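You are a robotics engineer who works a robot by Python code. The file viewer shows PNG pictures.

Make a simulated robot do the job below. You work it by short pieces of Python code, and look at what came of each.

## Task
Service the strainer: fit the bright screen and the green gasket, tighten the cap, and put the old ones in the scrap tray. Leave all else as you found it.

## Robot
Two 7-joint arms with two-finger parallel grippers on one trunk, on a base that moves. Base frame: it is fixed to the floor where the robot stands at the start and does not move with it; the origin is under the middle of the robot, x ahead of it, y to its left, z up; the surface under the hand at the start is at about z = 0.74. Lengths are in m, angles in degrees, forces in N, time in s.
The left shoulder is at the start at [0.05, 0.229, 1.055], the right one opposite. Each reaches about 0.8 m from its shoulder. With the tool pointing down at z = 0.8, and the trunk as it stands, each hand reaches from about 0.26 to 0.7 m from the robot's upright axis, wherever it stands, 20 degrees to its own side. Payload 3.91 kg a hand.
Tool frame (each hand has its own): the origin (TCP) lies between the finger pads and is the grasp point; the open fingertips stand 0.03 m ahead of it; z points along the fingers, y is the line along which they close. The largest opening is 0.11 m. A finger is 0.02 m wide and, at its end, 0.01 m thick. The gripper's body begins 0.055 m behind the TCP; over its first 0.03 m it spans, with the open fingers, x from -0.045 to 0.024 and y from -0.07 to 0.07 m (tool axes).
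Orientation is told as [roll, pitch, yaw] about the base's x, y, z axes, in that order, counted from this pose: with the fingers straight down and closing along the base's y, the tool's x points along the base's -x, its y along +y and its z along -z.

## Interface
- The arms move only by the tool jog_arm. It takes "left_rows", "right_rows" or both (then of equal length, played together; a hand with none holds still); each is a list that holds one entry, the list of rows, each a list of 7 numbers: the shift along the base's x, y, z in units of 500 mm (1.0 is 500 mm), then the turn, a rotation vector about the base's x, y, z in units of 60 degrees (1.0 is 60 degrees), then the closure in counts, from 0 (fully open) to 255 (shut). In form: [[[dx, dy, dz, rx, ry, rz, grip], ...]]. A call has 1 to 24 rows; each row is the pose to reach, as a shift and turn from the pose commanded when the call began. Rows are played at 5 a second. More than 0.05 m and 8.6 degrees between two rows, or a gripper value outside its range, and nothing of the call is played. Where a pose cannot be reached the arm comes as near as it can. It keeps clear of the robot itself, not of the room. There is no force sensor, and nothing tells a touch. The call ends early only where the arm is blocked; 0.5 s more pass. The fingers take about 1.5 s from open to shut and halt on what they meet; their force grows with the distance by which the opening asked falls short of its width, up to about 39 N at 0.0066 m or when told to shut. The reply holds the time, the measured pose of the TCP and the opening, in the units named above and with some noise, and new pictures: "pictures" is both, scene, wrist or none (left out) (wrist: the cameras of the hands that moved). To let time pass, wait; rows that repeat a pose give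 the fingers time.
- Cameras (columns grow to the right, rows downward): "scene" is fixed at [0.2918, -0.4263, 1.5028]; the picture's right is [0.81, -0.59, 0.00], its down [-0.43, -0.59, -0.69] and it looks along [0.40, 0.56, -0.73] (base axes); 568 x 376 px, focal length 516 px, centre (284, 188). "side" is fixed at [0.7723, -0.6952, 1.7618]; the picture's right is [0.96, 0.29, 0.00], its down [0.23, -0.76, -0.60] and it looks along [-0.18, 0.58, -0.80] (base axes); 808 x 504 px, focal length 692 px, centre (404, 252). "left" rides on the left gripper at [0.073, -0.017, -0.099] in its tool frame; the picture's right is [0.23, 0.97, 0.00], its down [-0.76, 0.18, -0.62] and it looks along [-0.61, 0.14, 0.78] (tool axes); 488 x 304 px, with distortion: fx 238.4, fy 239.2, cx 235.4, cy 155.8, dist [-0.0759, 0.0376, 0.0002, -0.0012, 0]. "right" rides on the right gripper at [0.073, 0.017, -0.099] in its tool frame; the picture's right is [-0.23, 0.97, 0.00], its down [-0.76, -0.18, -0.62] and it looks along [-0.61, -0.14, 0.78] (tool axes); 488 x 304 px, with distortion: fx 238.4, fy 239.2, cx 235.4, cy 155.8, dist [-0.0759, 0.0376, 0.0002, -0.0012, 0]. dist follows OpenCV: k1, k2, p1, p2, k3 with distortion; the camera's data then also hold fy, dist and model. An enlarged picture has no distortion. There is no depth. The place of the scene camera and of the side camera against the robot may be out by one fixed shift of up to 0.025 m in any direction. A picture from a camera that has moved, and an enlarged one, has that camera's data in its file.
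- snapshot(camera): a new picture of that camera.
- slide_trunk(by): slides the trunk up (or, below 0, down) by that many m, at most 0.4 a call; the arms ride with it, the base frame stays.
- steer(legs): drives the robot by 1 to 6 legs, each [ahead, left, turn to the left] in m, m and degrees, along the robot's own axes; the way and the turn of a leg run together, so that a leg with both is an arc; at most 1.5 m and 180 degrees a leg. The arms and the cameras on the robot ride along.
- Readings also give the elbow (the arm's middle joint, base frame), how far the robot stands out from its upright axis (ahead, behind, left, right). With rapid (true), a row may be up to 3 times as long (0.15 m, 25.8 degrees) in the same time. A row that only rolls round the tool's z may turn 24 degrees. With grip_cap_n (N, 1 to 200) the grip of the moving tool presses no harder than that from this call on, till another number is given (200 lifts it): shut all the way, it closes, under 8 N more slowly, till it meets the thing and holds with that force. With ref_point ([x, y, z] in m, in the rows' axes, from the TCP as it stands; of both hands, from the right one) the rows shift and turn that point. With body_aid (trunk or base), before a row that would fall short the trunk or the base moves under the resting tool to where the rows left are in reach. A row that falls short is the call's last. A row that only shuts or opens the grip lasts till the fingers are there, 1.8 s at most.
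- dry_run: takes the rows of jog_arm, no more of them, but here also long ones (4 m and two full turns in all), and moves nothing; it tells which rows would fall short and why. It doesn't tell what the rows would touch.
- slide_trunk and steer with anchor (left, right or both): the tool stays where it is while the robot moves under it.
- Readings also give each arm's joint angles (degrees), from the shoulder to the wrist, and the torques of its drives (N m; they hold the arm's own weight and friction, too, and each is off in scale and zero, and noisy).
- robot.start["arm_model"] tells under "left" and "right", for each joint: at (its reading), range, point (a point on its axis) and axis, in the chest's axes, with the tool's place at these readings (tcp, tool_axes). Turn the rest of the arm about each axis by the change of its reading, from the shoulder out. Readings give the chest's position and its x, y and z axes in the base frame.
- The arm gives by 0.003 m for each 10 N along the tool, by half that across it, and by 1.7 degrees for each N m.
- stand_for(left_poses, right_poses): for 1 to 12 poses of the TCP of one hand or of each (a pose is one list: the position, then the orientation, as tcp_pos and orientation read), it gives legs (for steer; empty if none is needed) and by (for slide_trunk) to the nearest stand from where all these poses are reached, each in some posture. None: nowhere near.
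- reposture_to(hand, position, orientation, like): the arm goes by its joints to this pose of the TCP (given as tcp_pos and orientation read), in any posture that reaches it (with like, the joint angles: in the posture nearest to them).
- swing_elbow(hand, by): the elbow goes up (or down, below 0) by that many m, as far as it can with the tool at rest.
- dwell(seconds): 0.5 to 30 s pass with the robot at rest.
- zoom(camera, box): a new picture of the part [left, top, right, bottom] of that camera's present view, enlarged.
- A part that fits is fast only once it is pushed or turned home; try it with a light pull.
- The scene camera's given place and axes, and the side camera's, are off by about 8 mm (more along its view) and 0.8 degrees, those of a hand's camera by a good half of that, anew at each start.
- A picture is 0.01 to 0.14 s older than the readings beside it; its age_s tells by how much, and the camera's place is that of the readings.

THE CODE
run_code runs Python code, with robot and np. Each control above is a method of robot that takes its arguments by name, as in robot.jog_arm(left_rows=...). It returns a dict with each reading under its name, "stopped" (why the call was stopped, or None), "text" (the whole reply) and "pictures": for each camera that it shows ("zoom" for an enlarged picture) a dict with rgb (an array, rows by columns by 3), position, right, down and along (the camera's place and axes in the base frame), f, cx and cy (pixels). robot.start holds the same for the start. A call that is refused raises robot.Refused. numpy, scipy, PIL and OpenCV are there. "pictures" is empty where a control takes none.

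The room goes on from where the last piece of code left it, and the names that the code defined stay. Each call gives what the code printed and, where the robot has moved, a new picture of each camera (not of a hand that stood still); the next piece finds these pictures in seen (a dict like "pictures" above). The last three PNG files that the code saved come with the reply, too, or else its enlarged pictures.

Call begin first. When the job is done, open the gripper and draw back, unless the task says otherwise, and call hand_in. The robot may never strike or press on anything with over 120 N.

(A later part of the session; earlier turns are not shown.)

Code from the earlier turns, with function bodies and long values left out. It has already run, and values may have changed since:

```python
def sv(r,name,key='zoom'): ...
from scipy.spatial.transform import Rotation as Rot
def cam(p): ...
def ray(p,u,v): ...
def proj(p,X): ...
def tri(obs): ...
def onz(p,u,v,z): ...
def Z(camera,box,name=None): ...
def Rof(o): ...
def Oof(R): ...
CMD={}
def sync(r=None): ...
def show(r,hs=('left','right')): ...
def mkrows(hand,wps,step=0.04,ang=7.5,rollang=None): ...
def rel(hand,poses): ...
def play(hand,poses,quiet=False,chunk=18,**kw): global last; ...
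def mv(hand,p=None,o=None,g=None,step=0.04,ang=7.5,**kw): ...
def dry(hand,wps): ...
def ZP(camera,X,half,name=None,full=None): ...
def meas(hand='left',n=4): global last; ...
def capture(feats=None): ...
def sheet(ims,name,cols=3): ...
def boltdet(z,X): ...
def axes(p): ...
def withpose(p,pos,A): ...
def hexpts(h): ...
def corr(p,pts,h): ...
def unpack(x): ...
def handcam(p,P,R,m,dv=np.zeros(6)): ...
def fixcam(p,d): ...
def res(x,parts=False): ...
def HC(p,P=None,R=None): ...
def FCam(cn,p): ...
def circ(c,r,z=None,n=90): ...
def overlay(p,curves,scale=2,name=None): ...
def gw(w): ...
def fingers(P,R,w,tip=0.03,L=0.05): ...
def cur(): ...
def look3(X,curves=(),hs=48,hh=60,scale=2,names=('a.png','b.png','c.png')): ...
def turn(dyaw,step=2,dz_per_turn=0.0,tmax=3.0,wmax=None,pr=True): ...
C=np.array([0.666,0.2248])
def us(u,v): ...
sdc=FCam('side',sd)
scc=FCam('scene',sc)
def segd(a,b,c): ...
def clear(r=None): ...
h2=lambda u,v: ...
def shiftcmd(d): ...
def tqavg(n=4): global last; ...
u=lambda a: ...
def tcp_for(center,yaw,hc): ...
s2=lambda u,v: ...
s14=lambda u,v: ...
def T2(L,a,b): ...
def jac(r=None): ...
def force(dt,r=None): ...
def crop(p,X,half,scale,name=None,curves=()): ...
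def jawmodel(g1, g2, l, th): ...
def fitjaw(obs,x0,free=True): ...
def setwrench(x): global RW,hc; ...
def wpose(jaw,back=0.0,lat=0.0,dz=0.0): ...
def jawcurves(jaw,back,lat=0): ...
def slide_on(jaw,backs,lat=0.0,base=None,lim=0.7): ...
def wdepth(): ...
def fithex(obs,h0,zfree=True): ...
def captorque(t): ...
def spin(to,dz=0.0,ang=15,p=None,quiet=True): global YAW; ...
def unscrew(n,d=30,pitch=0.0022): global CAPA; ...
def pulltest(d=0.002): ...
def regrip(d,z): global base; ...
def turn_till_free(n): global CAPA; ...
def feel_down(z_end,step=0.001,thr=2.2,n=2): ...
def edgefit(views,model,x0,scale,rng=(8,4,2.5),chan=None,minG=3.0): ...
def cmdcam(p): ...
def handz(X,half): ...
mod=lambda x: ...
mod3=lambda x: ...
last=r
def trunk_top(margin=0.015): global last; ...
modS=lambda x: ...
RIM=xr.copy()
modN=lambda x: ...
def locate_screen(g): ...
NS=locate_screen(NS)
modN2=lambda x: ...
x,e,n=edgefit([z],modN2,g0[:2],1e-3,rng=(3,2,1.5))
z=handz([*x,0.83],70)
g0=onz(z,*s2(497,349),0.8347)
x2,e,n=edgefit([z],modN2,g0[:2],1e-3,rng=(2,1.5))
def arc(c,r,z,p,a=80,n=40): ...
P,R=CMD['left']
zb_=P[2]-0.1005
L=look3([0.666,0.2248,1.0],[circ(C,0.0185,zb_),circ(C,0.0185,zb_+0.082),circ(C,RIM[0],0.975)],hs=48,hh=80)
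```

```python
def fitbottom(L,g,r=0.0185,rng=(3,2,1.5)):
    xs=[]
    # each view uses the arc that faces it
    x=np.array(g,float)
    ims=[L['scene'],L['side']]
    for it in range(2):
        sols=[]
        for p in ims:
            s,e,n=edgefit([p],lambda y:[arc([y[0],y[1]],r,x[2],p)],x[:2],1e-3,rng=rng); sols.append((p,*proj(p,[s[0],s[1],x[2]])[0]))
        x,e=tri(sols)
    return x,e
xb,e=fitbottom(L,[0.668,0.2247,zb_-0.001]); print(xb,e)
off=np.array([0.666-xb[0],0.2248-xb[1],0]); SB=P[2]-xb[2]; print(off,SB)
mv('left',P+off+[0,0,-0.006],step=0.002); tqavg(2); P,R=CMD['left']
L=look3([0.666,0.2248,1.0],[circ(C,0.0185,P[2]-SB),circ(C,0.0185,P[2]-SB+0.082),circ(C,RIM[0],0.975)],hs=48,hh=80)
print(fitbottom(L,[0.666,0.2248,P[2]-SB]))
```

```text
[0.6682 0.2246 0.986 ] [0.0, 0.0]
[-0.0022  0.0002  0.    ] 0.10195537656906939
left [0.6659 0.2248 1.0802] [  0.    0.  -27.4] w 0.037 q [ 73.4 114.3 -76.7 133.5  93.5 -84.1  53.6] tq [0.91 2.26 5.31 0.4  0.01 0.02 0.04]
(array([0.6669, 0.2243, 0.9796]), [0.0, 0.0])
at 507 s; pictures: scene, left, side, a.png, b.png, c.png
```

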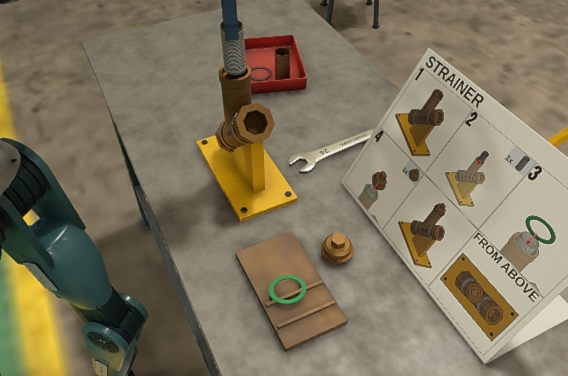

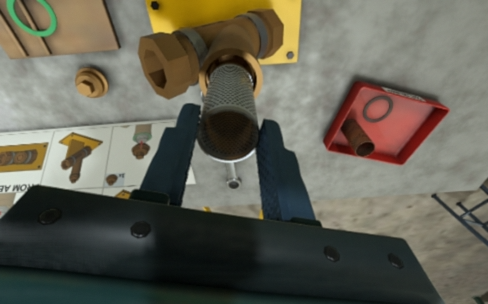

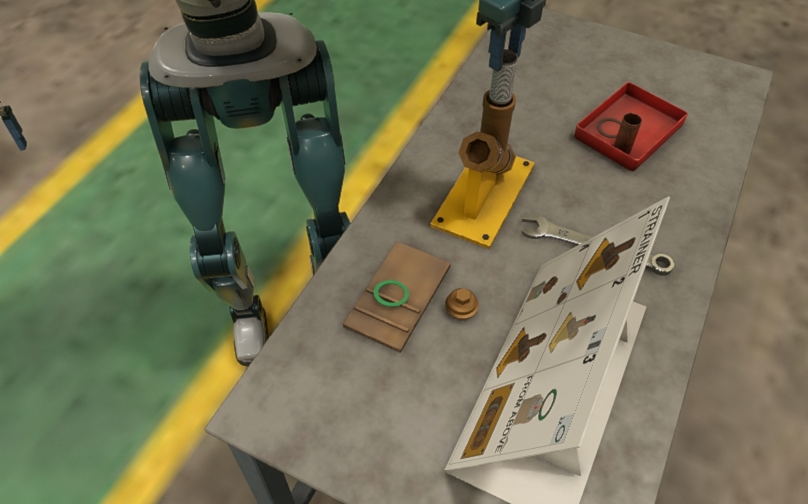

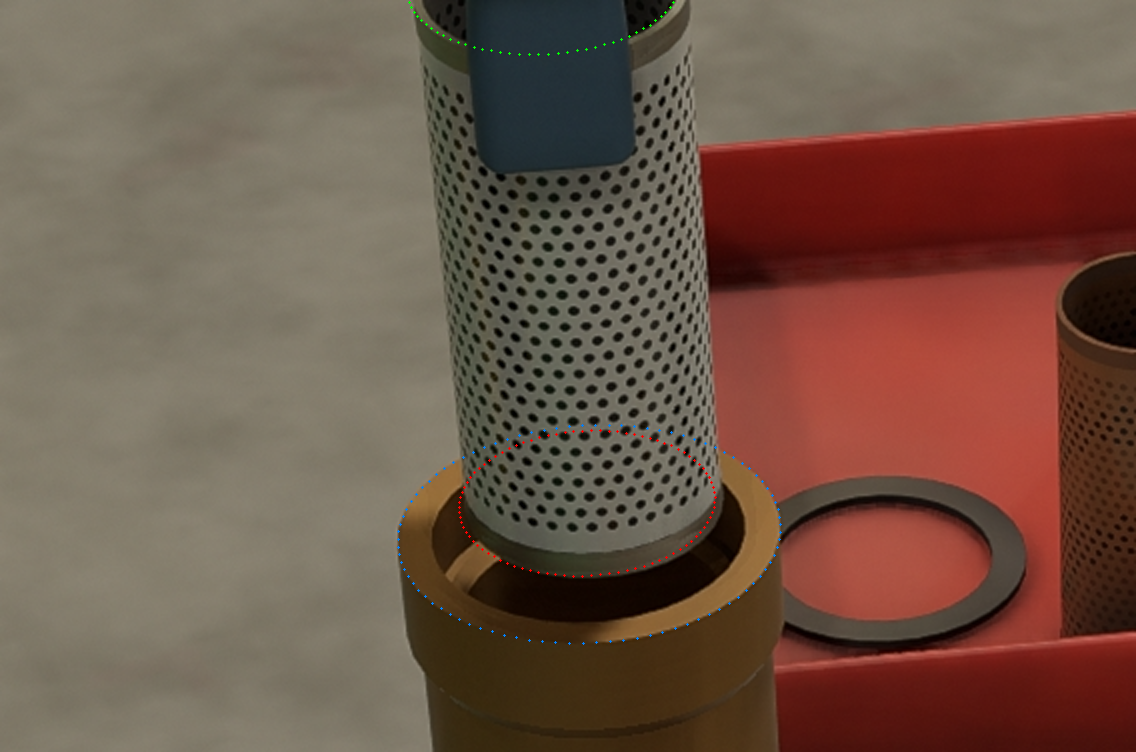

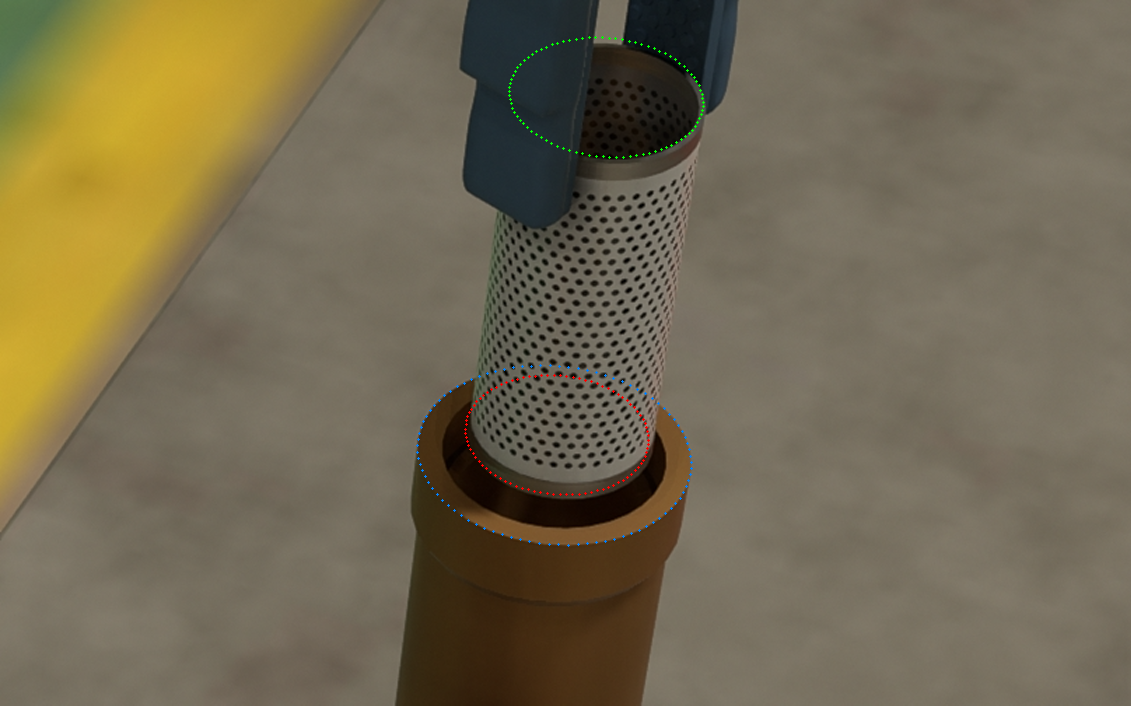

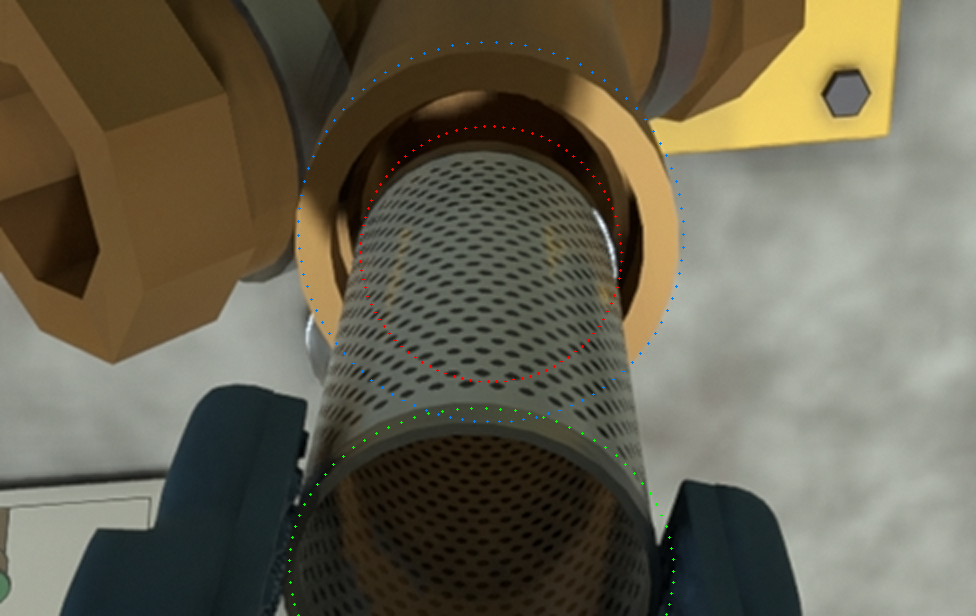

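```python
XY=P[:2]+[-0.0007,0.0004]; mv('left',[*XY,1.076],quiet=True); base=tqavg(3)
for z_ in(1.071,1.067,1.064,1.061,1.057,1.05,1.04,1.03,1.022,1.016,1.013):
    mv('left',[*XY,z_],step=0.003,quiet=True); t=tqavg(2)-base; f=force(t); print(z_,t.round(2),f.round(1)[:3])
    if f[2]<-4.5: print('touch'); break
P,R=CMD['left']
L=look3([0.666,0.2248,0.99],[circ(C,0.0185,P[2]-SB+0.082),circ(C,RIM[0],0.975)],hs=48,hh=80)
```

```text
1.071 [ 0.07  0.04  0.15  0.14  0.01 -0.04  0.02] [-0.6  0.   0.7]
1.067 [ 0.32  0.24  0.07  0.16 -0.01 -0.   -0.02] [-0.7  1.   0.7]
1.064 [ 0.19 -0.14  0.02  0.43  0.   -0.05  0.01] [-1.4 -0.3  0.4]
1.061 [ 0.    0.15  0.21  0.38  0.04 -0.03 -0.01] [-1.4  0.6  1. ]
1.057 [ 0.19  0.05 -0.06  0.54  0.03  0.    0.04] [-2.   0.5  0.3]
1.05 [ 0.06  0.35 -0.07  0.49  0.01 -0.01  0.04] [-2.1  1.5  0.4]
1.04 [ 0.51  0.61 -0.02  0.83 -0.   -0.04  0.07] [-3.4  2.4  1.5]
1.03 [ 0.27  0.87 -0.1   1.1  -0.01 -0.03 -0.03] [-4.2  3.9  1.7]
1.022 [ 0.66  0.59 -0.08  1.2  -0.03  0.01  0.04] [-4.5  2.7  1.9]
1.016 [ 0.38  0.37 -0.03  1.02 -0.02 -0.01 -0.02] [-3.6  1.9  1.5]
1.013 [ 0.59  1.11 -0.33  1.    0.01 -0.01 -0.02] [-4.   4.7  1.9]
at 528 s; pictures: scene, left, side, a.png, b.png, c.png
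```

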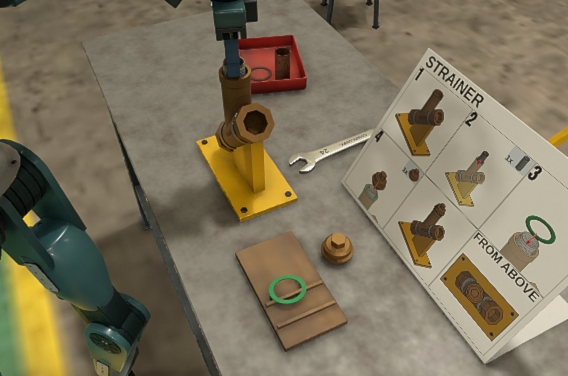

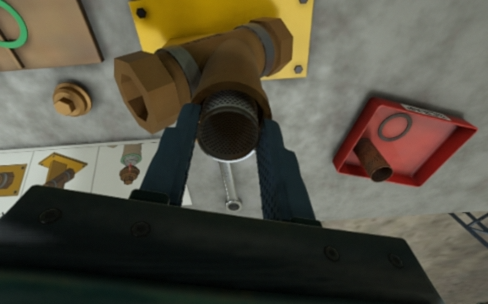

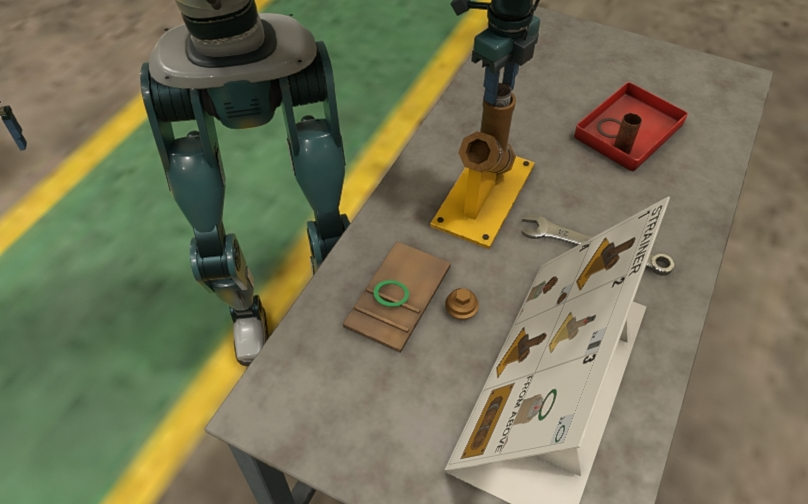

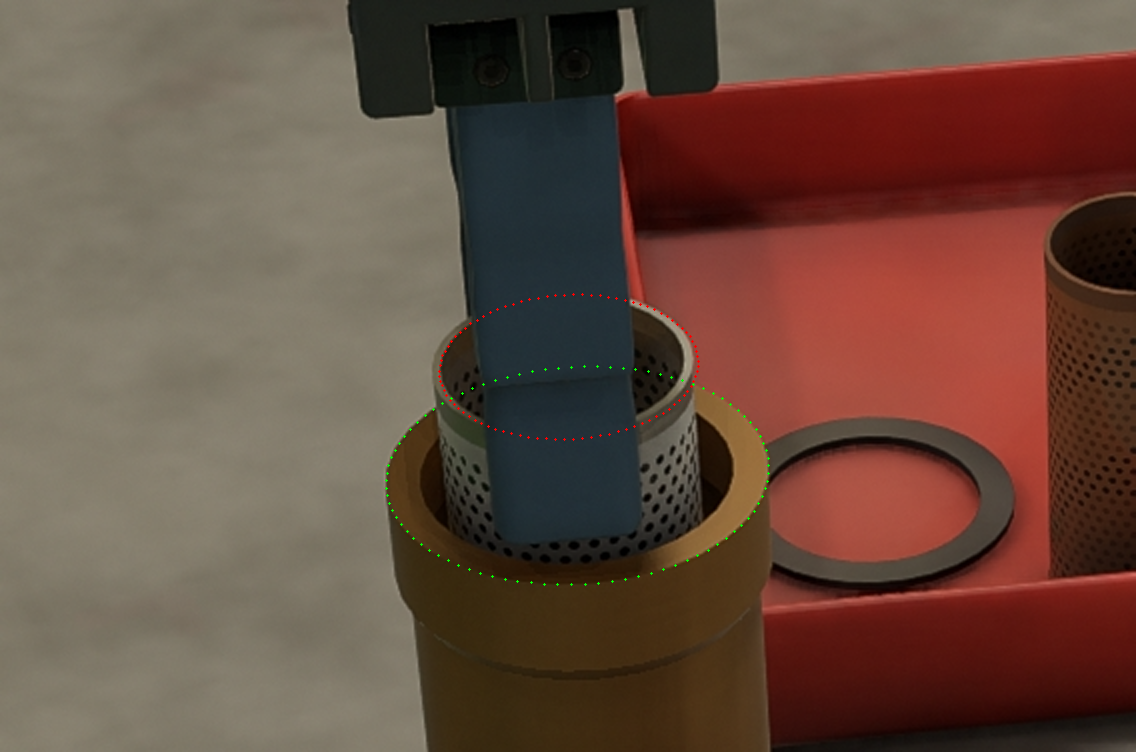

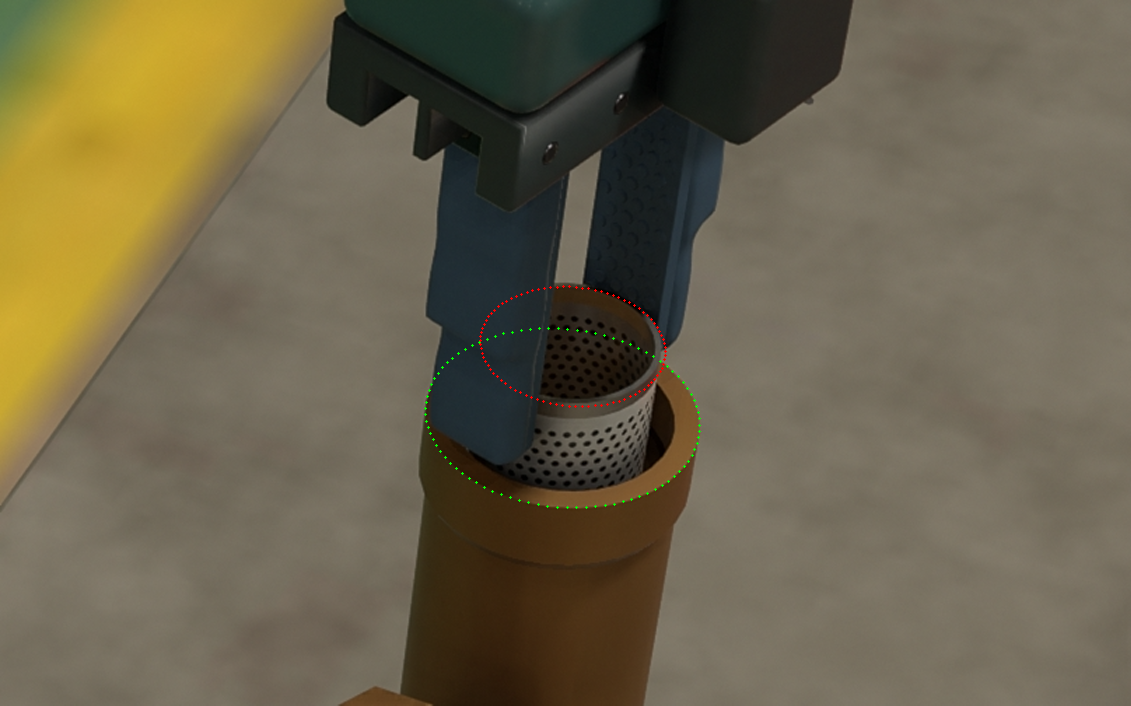

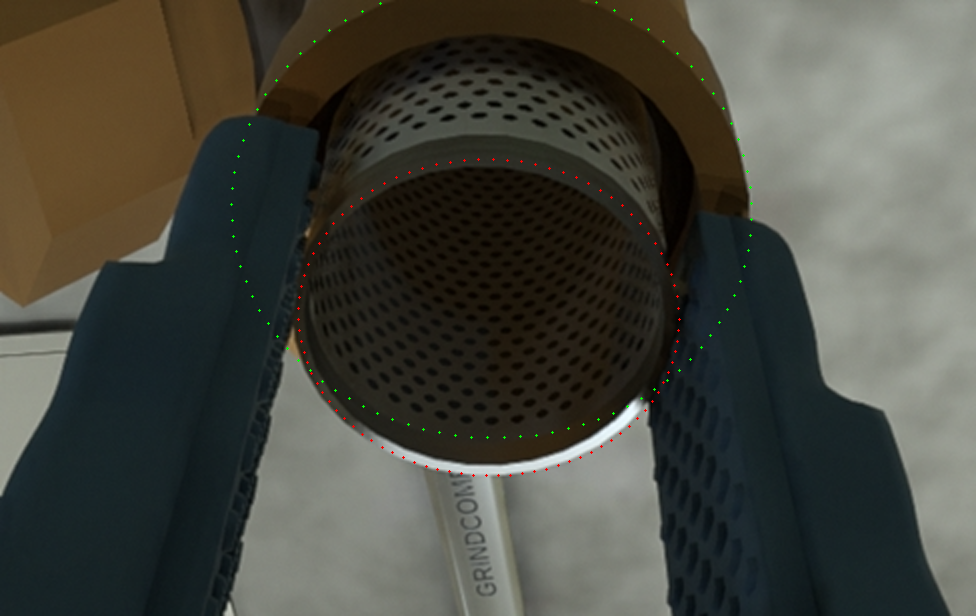

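```python
XY=XY+[0.0006,-0.0002]; mv('left',[*XY,1.012],quiet=True); zc=feel_down(1.0055,0.0008,7.0); print(zc)
P,R=CMD['left']
L=look3([0.666,0.2248,0.99],[circ(C,0.0185,0.9891),circ(C,RIM[0],0.975)],hs=48,hh=80)
```

```text
1.0112 [ 0.8 -0.6  0.7]
1.0104 [ 0.8 -1.4  0.2]
1.0096 [ 0.4 -0.9  0.3]
1.0088 [-0.1 -0.7  0.5]
1.008 [ 0.5 -0.7 -0.5]
1.0072 [ 0.2  0.8 -2. ]
1.0064 [ 0.2 -0.7 -2.8]
1.0056 [-0.3 -0.5 -5.7]
1.0055 [-0.7 -0.2 -6.2]
None
at 543 s; pictures: scene, left, side, a.png, b.png, c.png
```

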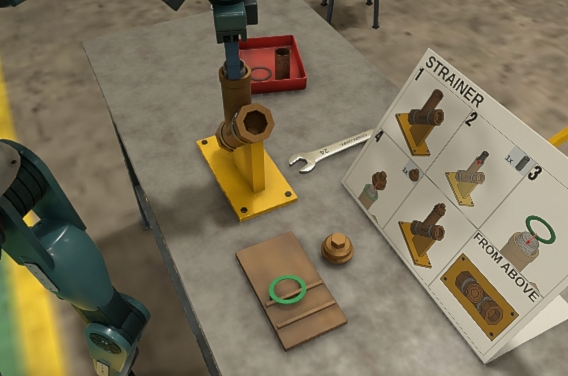

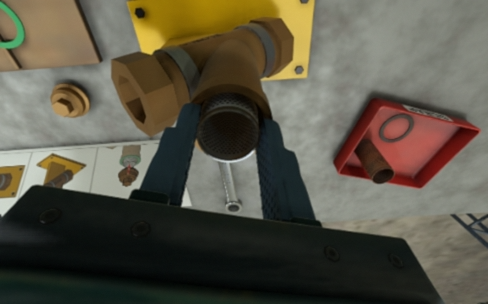

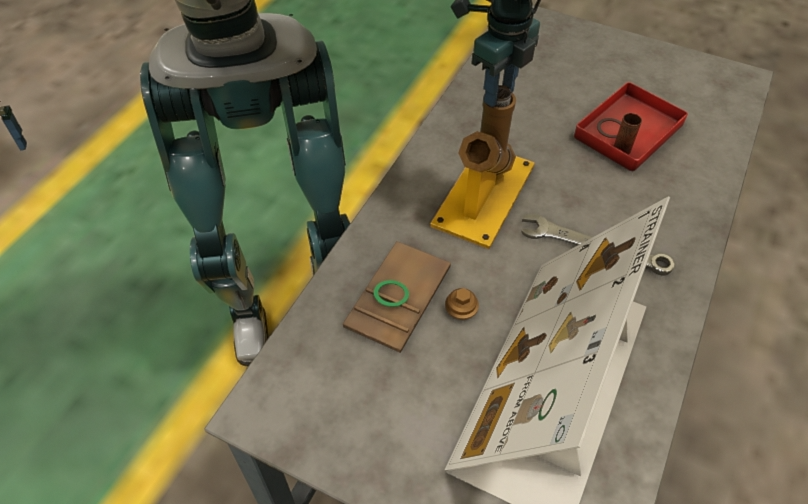

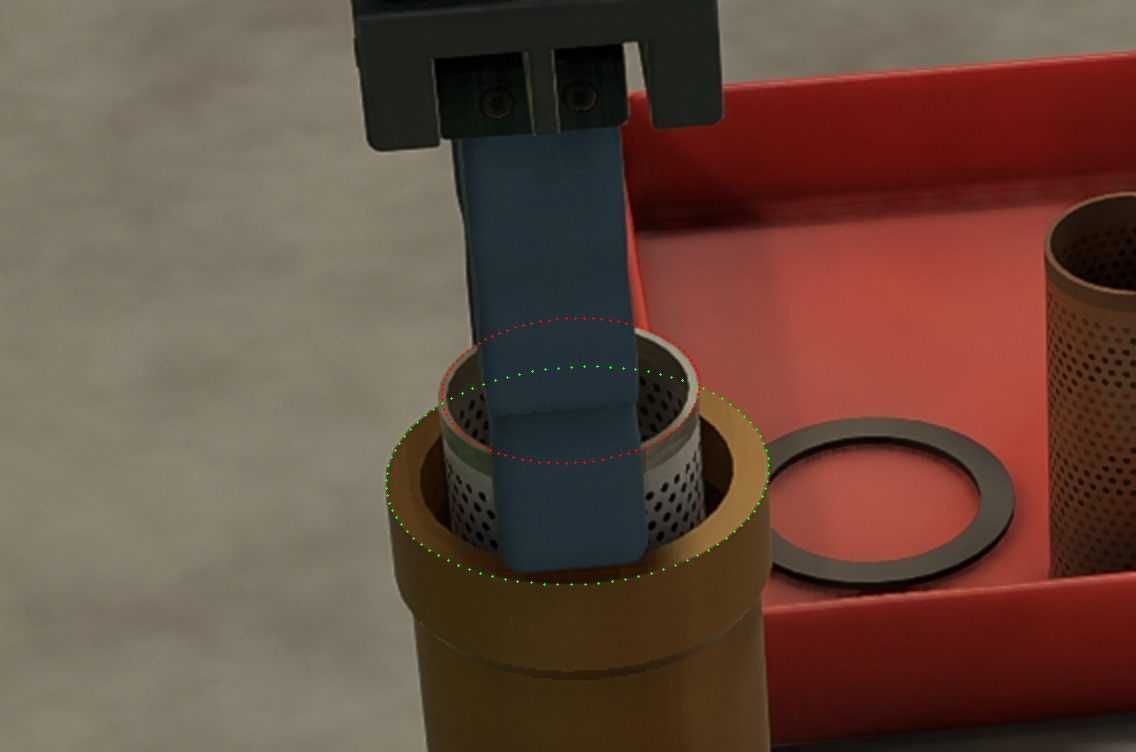

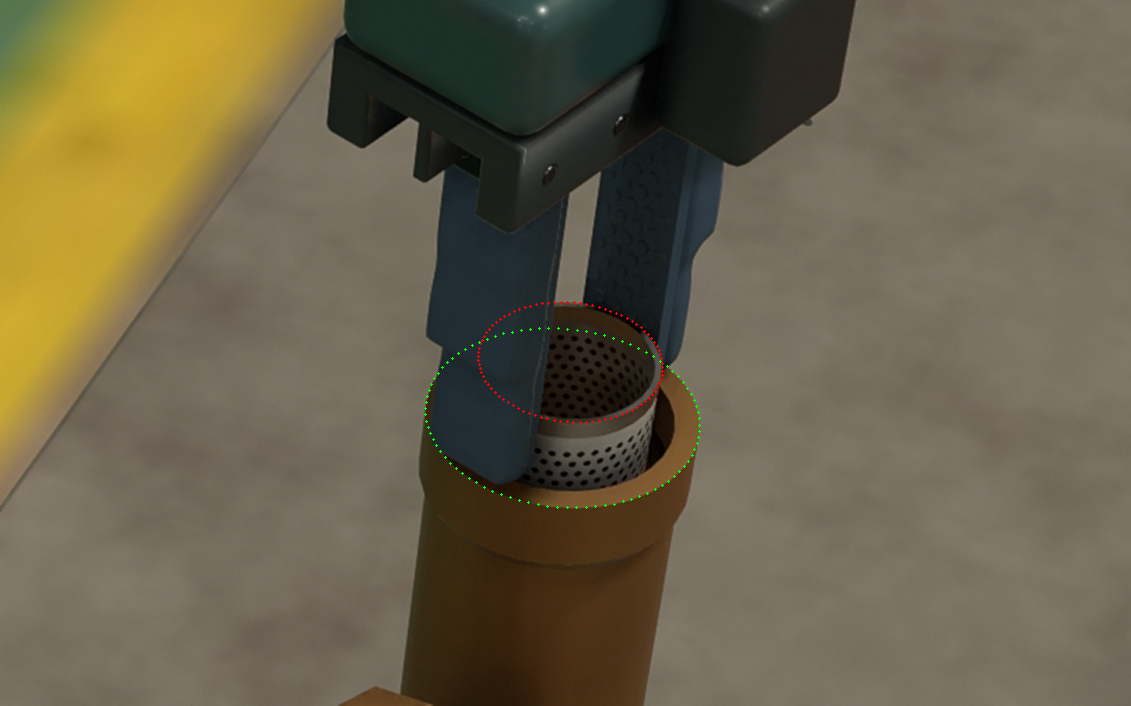

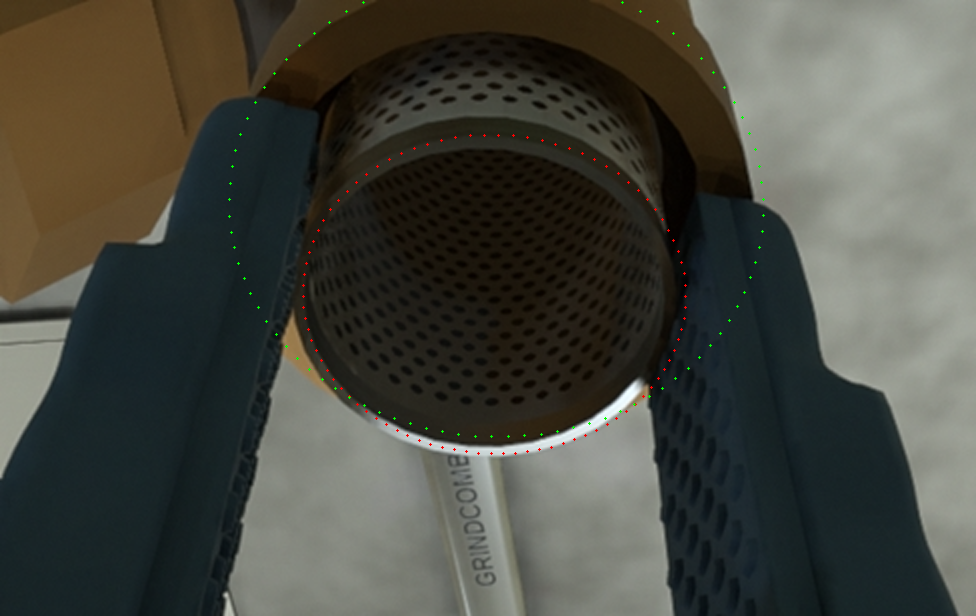

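```python
mv('left',[*XY,1.007],quiet=True); mv('left',g=gw(0.05),quiet=True); tqavg(1); mv('left',[*XY,1.03],step=0.006,quiet=True); mv('left',[0.66,0.20,1.09],step=0.02); tqavg(1)
zs=FCam('scene',ZP('scene',[0.666,0.2248,0.98],48,full=scc)); zd=FCam('side',ZP('side',[0.666,0.2248,0.98],68,full=sdc))
xs,e,n=edgefit([zs,zd],modN,[0.666,0.2248,0.9891],1e-3,rng=(2,1.5)); print('screen',xs,e,n)
sheet([overlay(p,modN(xs),s) for p,s in((zs,1.4),(zd,1))],'a.png',2)
def ringmod(x,ro=0.0301,ri=0.0229):
    Rm=Rot.from_euler('xy',x[3:5],degrees=True).as_matrix(); return [circ([0,0,0],r)@Rm.T+x[:3] for r in(ro,ri)]
green=lambda im:im[...,1]-im[...,0]
Gs=FCam('scene',ZP('scene',[0.566,-0.066,0.76],48,full=scc)); Gd=FCam('side',ZP('side',[0.566,-0.066,0.76],68,full=sdc))
g0,e=tri([(Gs,*s2(575,395)),(Gd,*s14(561,365))]); print(g0,e)
gx,e,n=edgefit([Gs,Gd],ringmod,[*g0,-9,0],[1e-3]*3+[1,1],rng=(8,4,2)); print(gx,e,n)
sheet([overlay(p,ringmod(gx),s) for p,s in((Gs,1.4),(Gd,1))],'b.png',2)
for a,b in[((322,562),(362,319)),((975,284),(793,501))]: print('rail',tri([(Gs,*s2(*a)),(Gd,*s14(*b))]))
```

```text
left [0.6605 0.2006 1.0918] [  0.   -0.1 -27.4] w 0.0507 q [ 71.4 109.4 -70.8 133.1  95.4 -87.1  58.3] tq [ 2.01  3.05  5.28 -0.53  0.05  0.05 -0.03]
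screen [0.6657 0.2248 0.9889] 0.2964350611014238 312
[ 0.5653 -0.0682  0.76  ] [0.0001, 0.0001]
[  0.5652  -0.0679   0.7605 -10.1475   1.814 ] 0.24706454778557996 364
rail (array([ 0.5224, -0.0695,  0.7604]), [0.0, 0.0])
rail (array([ 0.6204, -0.0865,  0.7608]), [0.0001, 0.0001])
at 547 s; pictures: scene, left, side, a.png, b.png
```

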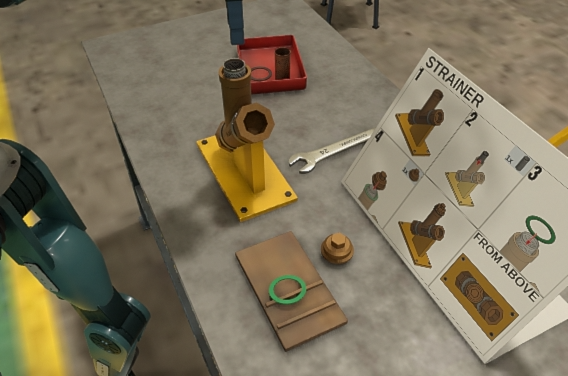

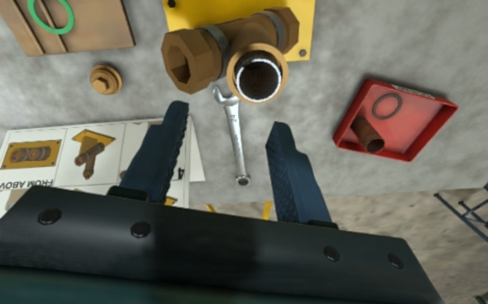

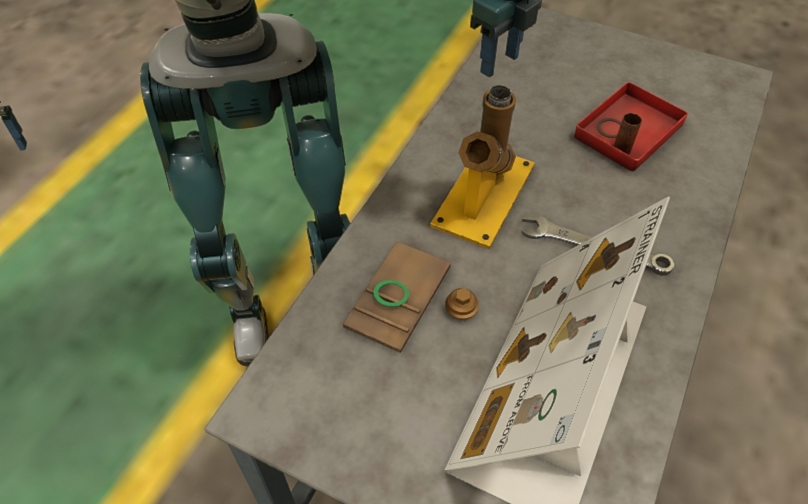

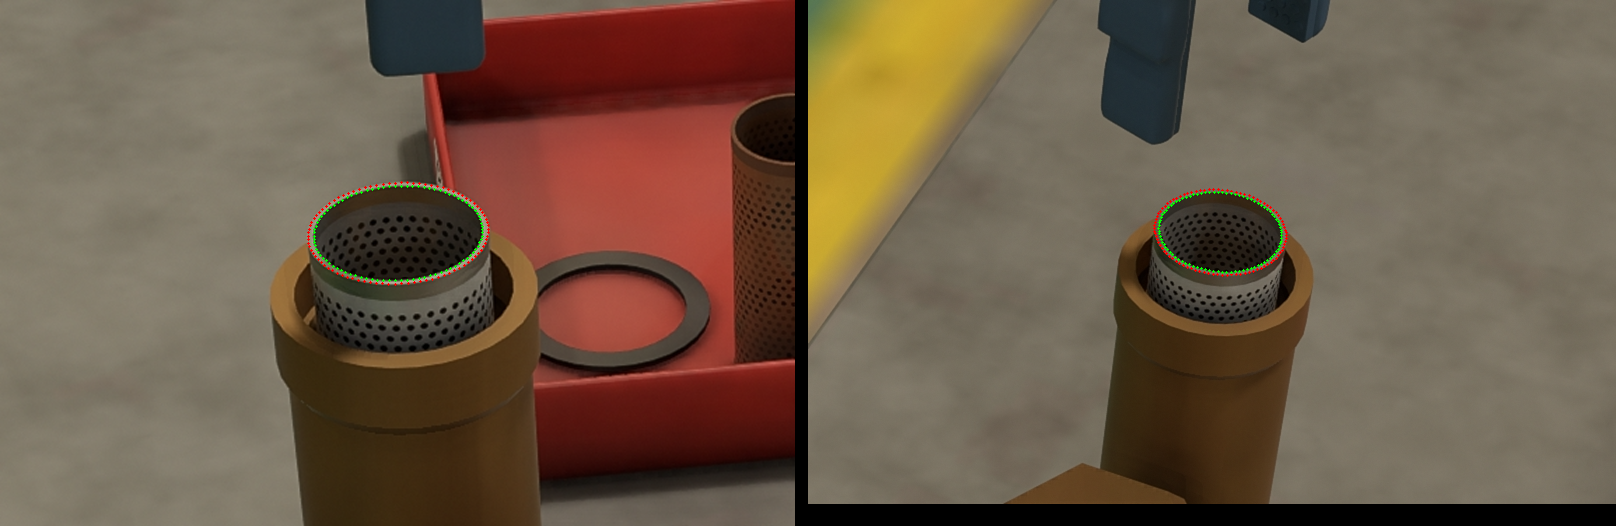

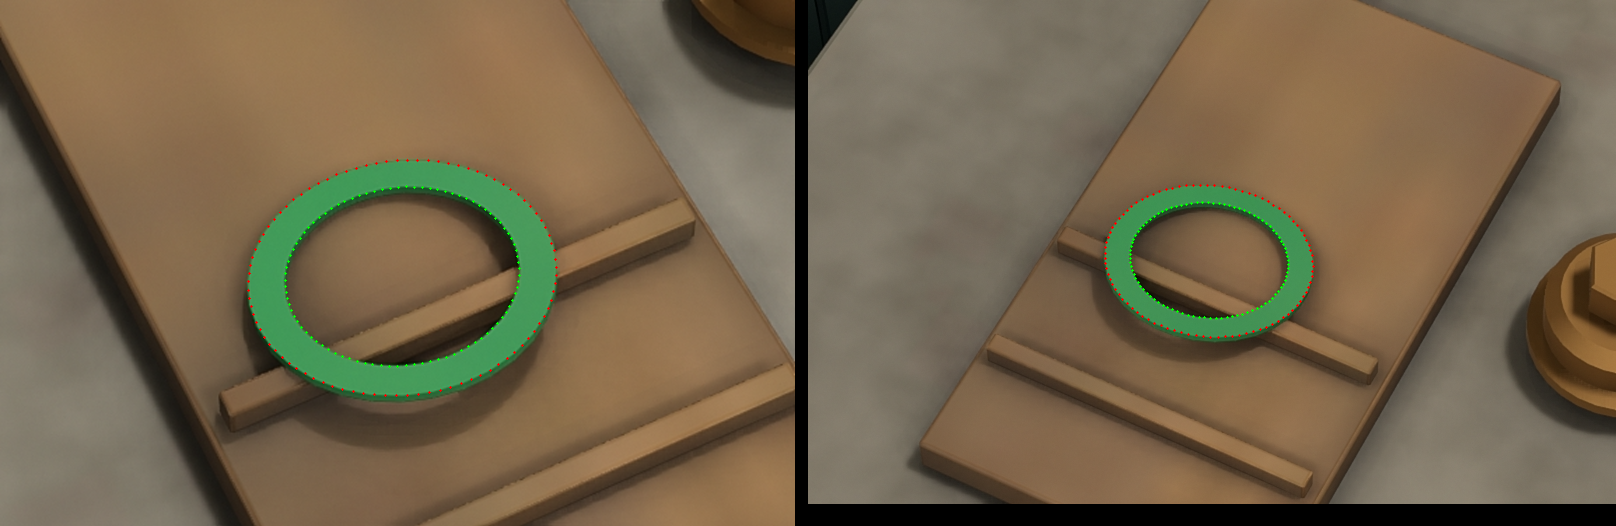

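```python
mv('left',[0.60,0.05,1.08],quiet=True); spin(-99.8,p=[0.566,-0.063,0.95],ang=7); mv('left',g=gw(0.074),quiet=True); mv('left',[0.566,-0.063,0.86],step=0.02,quiet=True); mv('left',[0.566,-0.063,0.815],step=0.01); tqavg(2); clear()
Gs=FCam('scene',ZP('scene',[0.566,-0.066,0.76],48,full=scc)); Gd=FCam('side',ZP('side',[0.566,-0.066,0.76],68,full=sdc))
z=handz(gx[:3],75); overlay(z,ringmod(gx),2,'a.png'); overlay(Gs,ringmod(gx),2,'b.png');
```

```text
left [ 0.5649 -0.0635  0.8134] [  0.2   0.  -99.9] w 0.0736 q [ 53.1  40.5 -85.9  87.4  61.7 -69.5  12.4] tq [16.08  2.12  5.65  4.14  0.02 -0.15  0.07]
shoulder [0.3935 0.2858 1.2665] elbow [0.6501 0.1992 1.1193] d upper 0.123 d fore 0.122
at 556 s; pictures: scene, left, side, a.png, b.png
```

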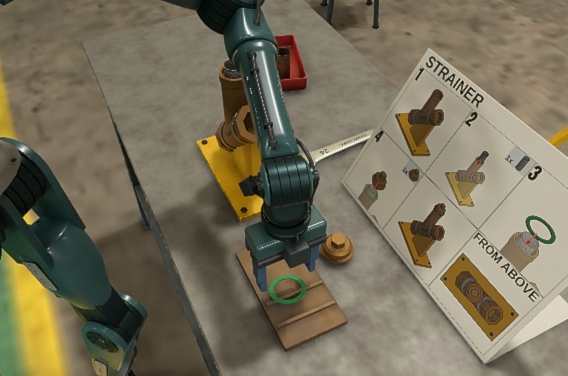

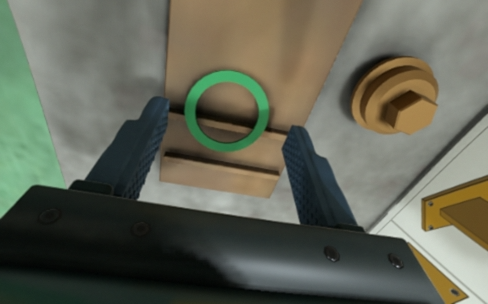

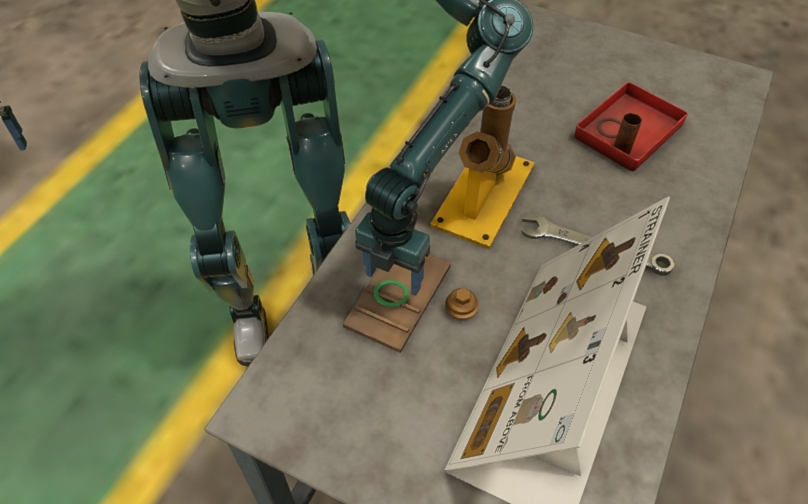

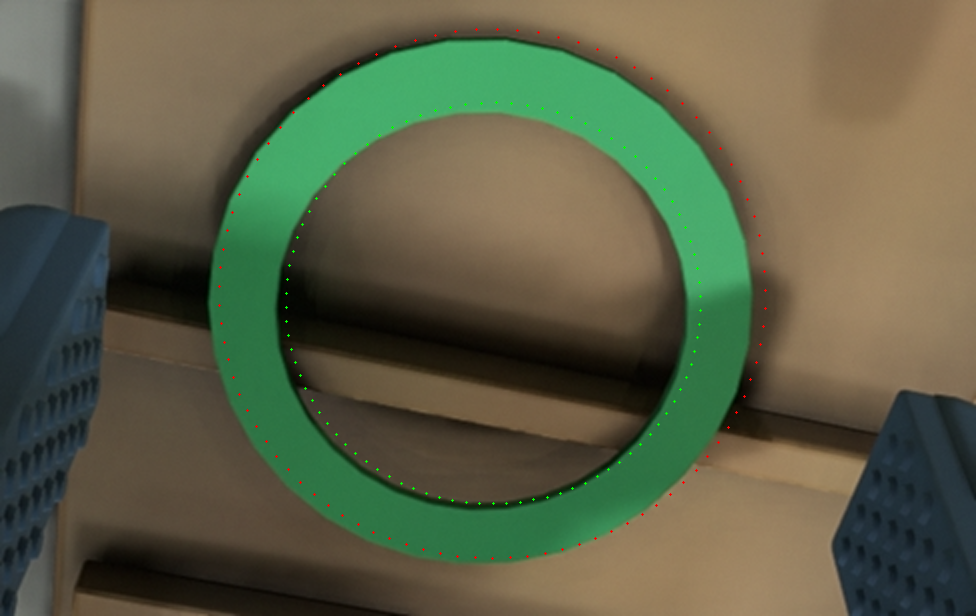

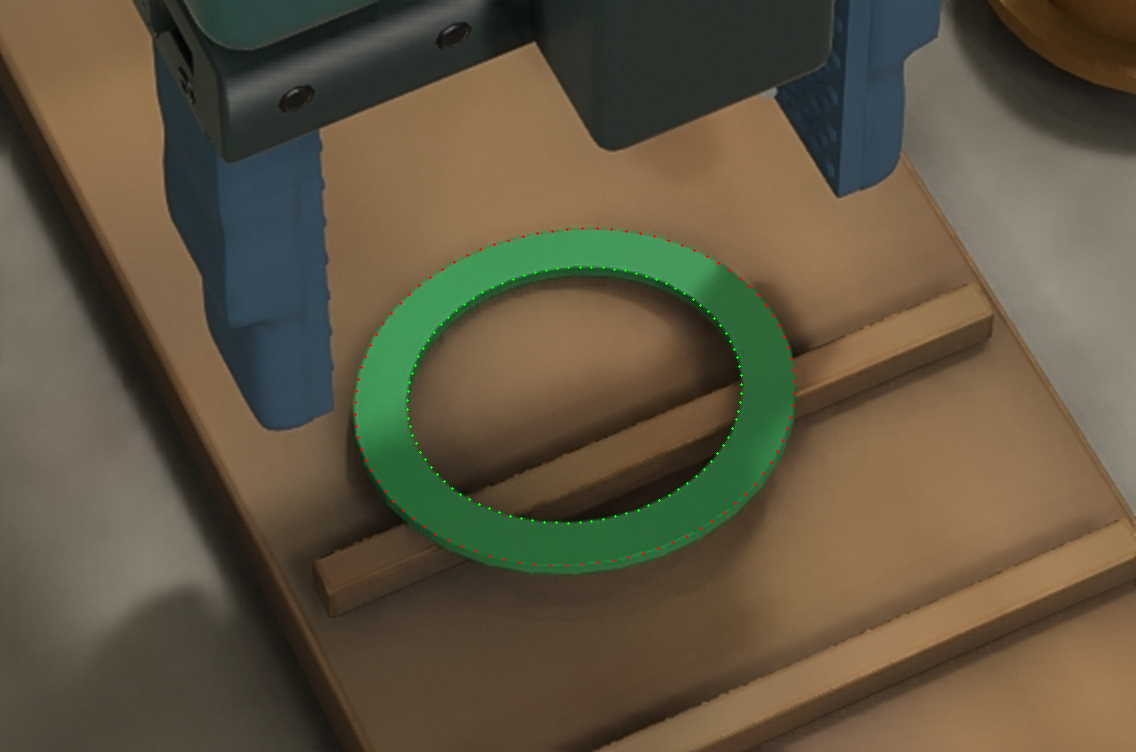

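```python
r=robot.swing_elbow(hand='left',by=0.035); last=r; show(r,['left']); clear(); tqavg(1)
z=handz(gx[:3],75)
gmod=lambda x:ringmod(np.array([*x,*gx[3:]]),0.0300,0.0228)
gh,e,n=edgefit([z],gmod,gx[:3]+[-0.0013,-0.0006,0],1e-3,rng=(8,4,2,1.5)); print(gh,e,n,gh-gx[:3])
rail=lambda off,zz:np.array([gh+u(-9.8)*s-u(80.2)*off for s in np.linspace(-0.045,0.055,30)])*[1,1,0]+[0,0,zz+gh[2]-gx[2]]
overlay(z,gmod(gh)+[rail(0.0058,0.7598),rail(0.0118,0.7598),rail(0.0058,0.7527)],2,'a.png');
```

```text
left [ 0.5672 -0.064   0.8149] [  0.3   0.  -99.9] w 0.0736 q [  62.9   40.2 -100.3   87.5   68.   -62.5   16.1] tq [15.5   0.83  5.63  2.52  0.13  0.01 -0.06]
shoulder [0.3935 0.2857 1.2668] elbow [0.6624 0.1825 1.1495] d upper 0.155 d fore 0.151
[ 0.564  -0.0691  0.7607] 0.2445911908147486 182 [-0.0012 -0.0012  0.0002]
at 557 s; pictures: scene, side, a.png
```

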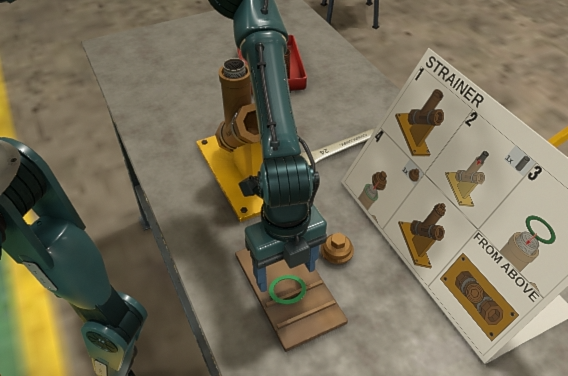

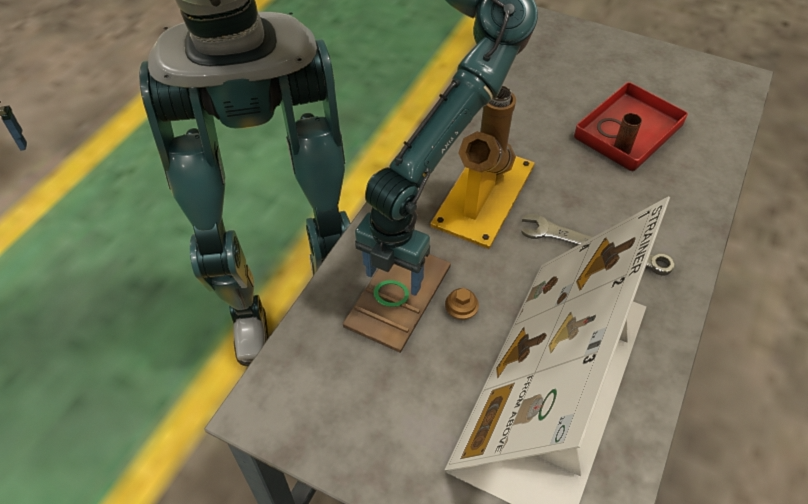

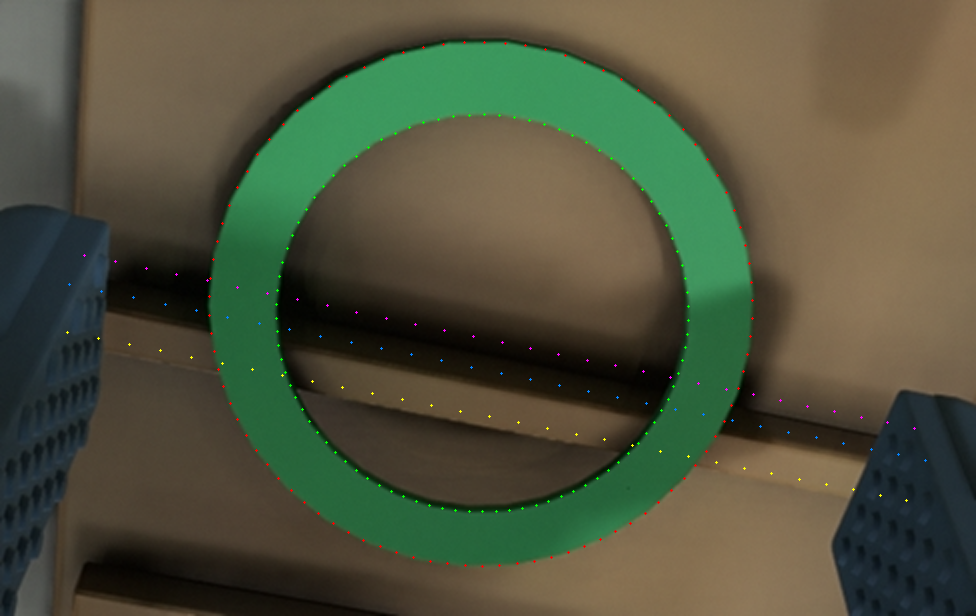

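```python
tg=gh+0.0045*u(80.2)
mv('left',[tg[0],tg[1],0.797],g=gw(0.070),step=0.006,quiet=True); tqavg(1)
z=handz(gh,80); gh2,e,n=edgefit([z],gmod,gh,1e-3,rng=(8,4,2,1.5)); print(gh2,e,n)
tg=gh2+0.0045*u(80.2); mv('left',[tg[0],tg[1],0.793],quiet=True); base=tqavg(3)
for z_ in(0.7895,0.787,gh2[2]+0.0240):
    mv('left',[tg[0],tg[1],z_],quiet=True); f=force(tqavg(2)-base); print(z_,f.round(1)[:3])
    if f[2]<-3.5: break
z=handz(gh,80); gh3,e,n=edgefit([z],gmod,gh2,1e-3,rng=(6,3,1.5)); print(gh3,e,n,CMD['left'][0]); overlay(z,gmod(gh3),2,'a.png')
Gs=FCam('scene',ZP('scene',[0.566,-0.066,0.76],48,full=scc)); overlay(Gs,[],2,'b.png');
```

```text
[ 0.5635 -0.0702  0.7607] 0.2500711655449407 182
0.7895 [0.4 0.6 0. ]
0.787 [-0.6  1.2  1.2]
0.7846722028755296 [0.1 0.7 0.4]
[ 0.5635 -0.0702  0.7605] 0.24405336579815096 182 [ 0.5642 -0.0657  0.7847]
at 565 s; pictures: scene, left, side, a.png, b.png
```

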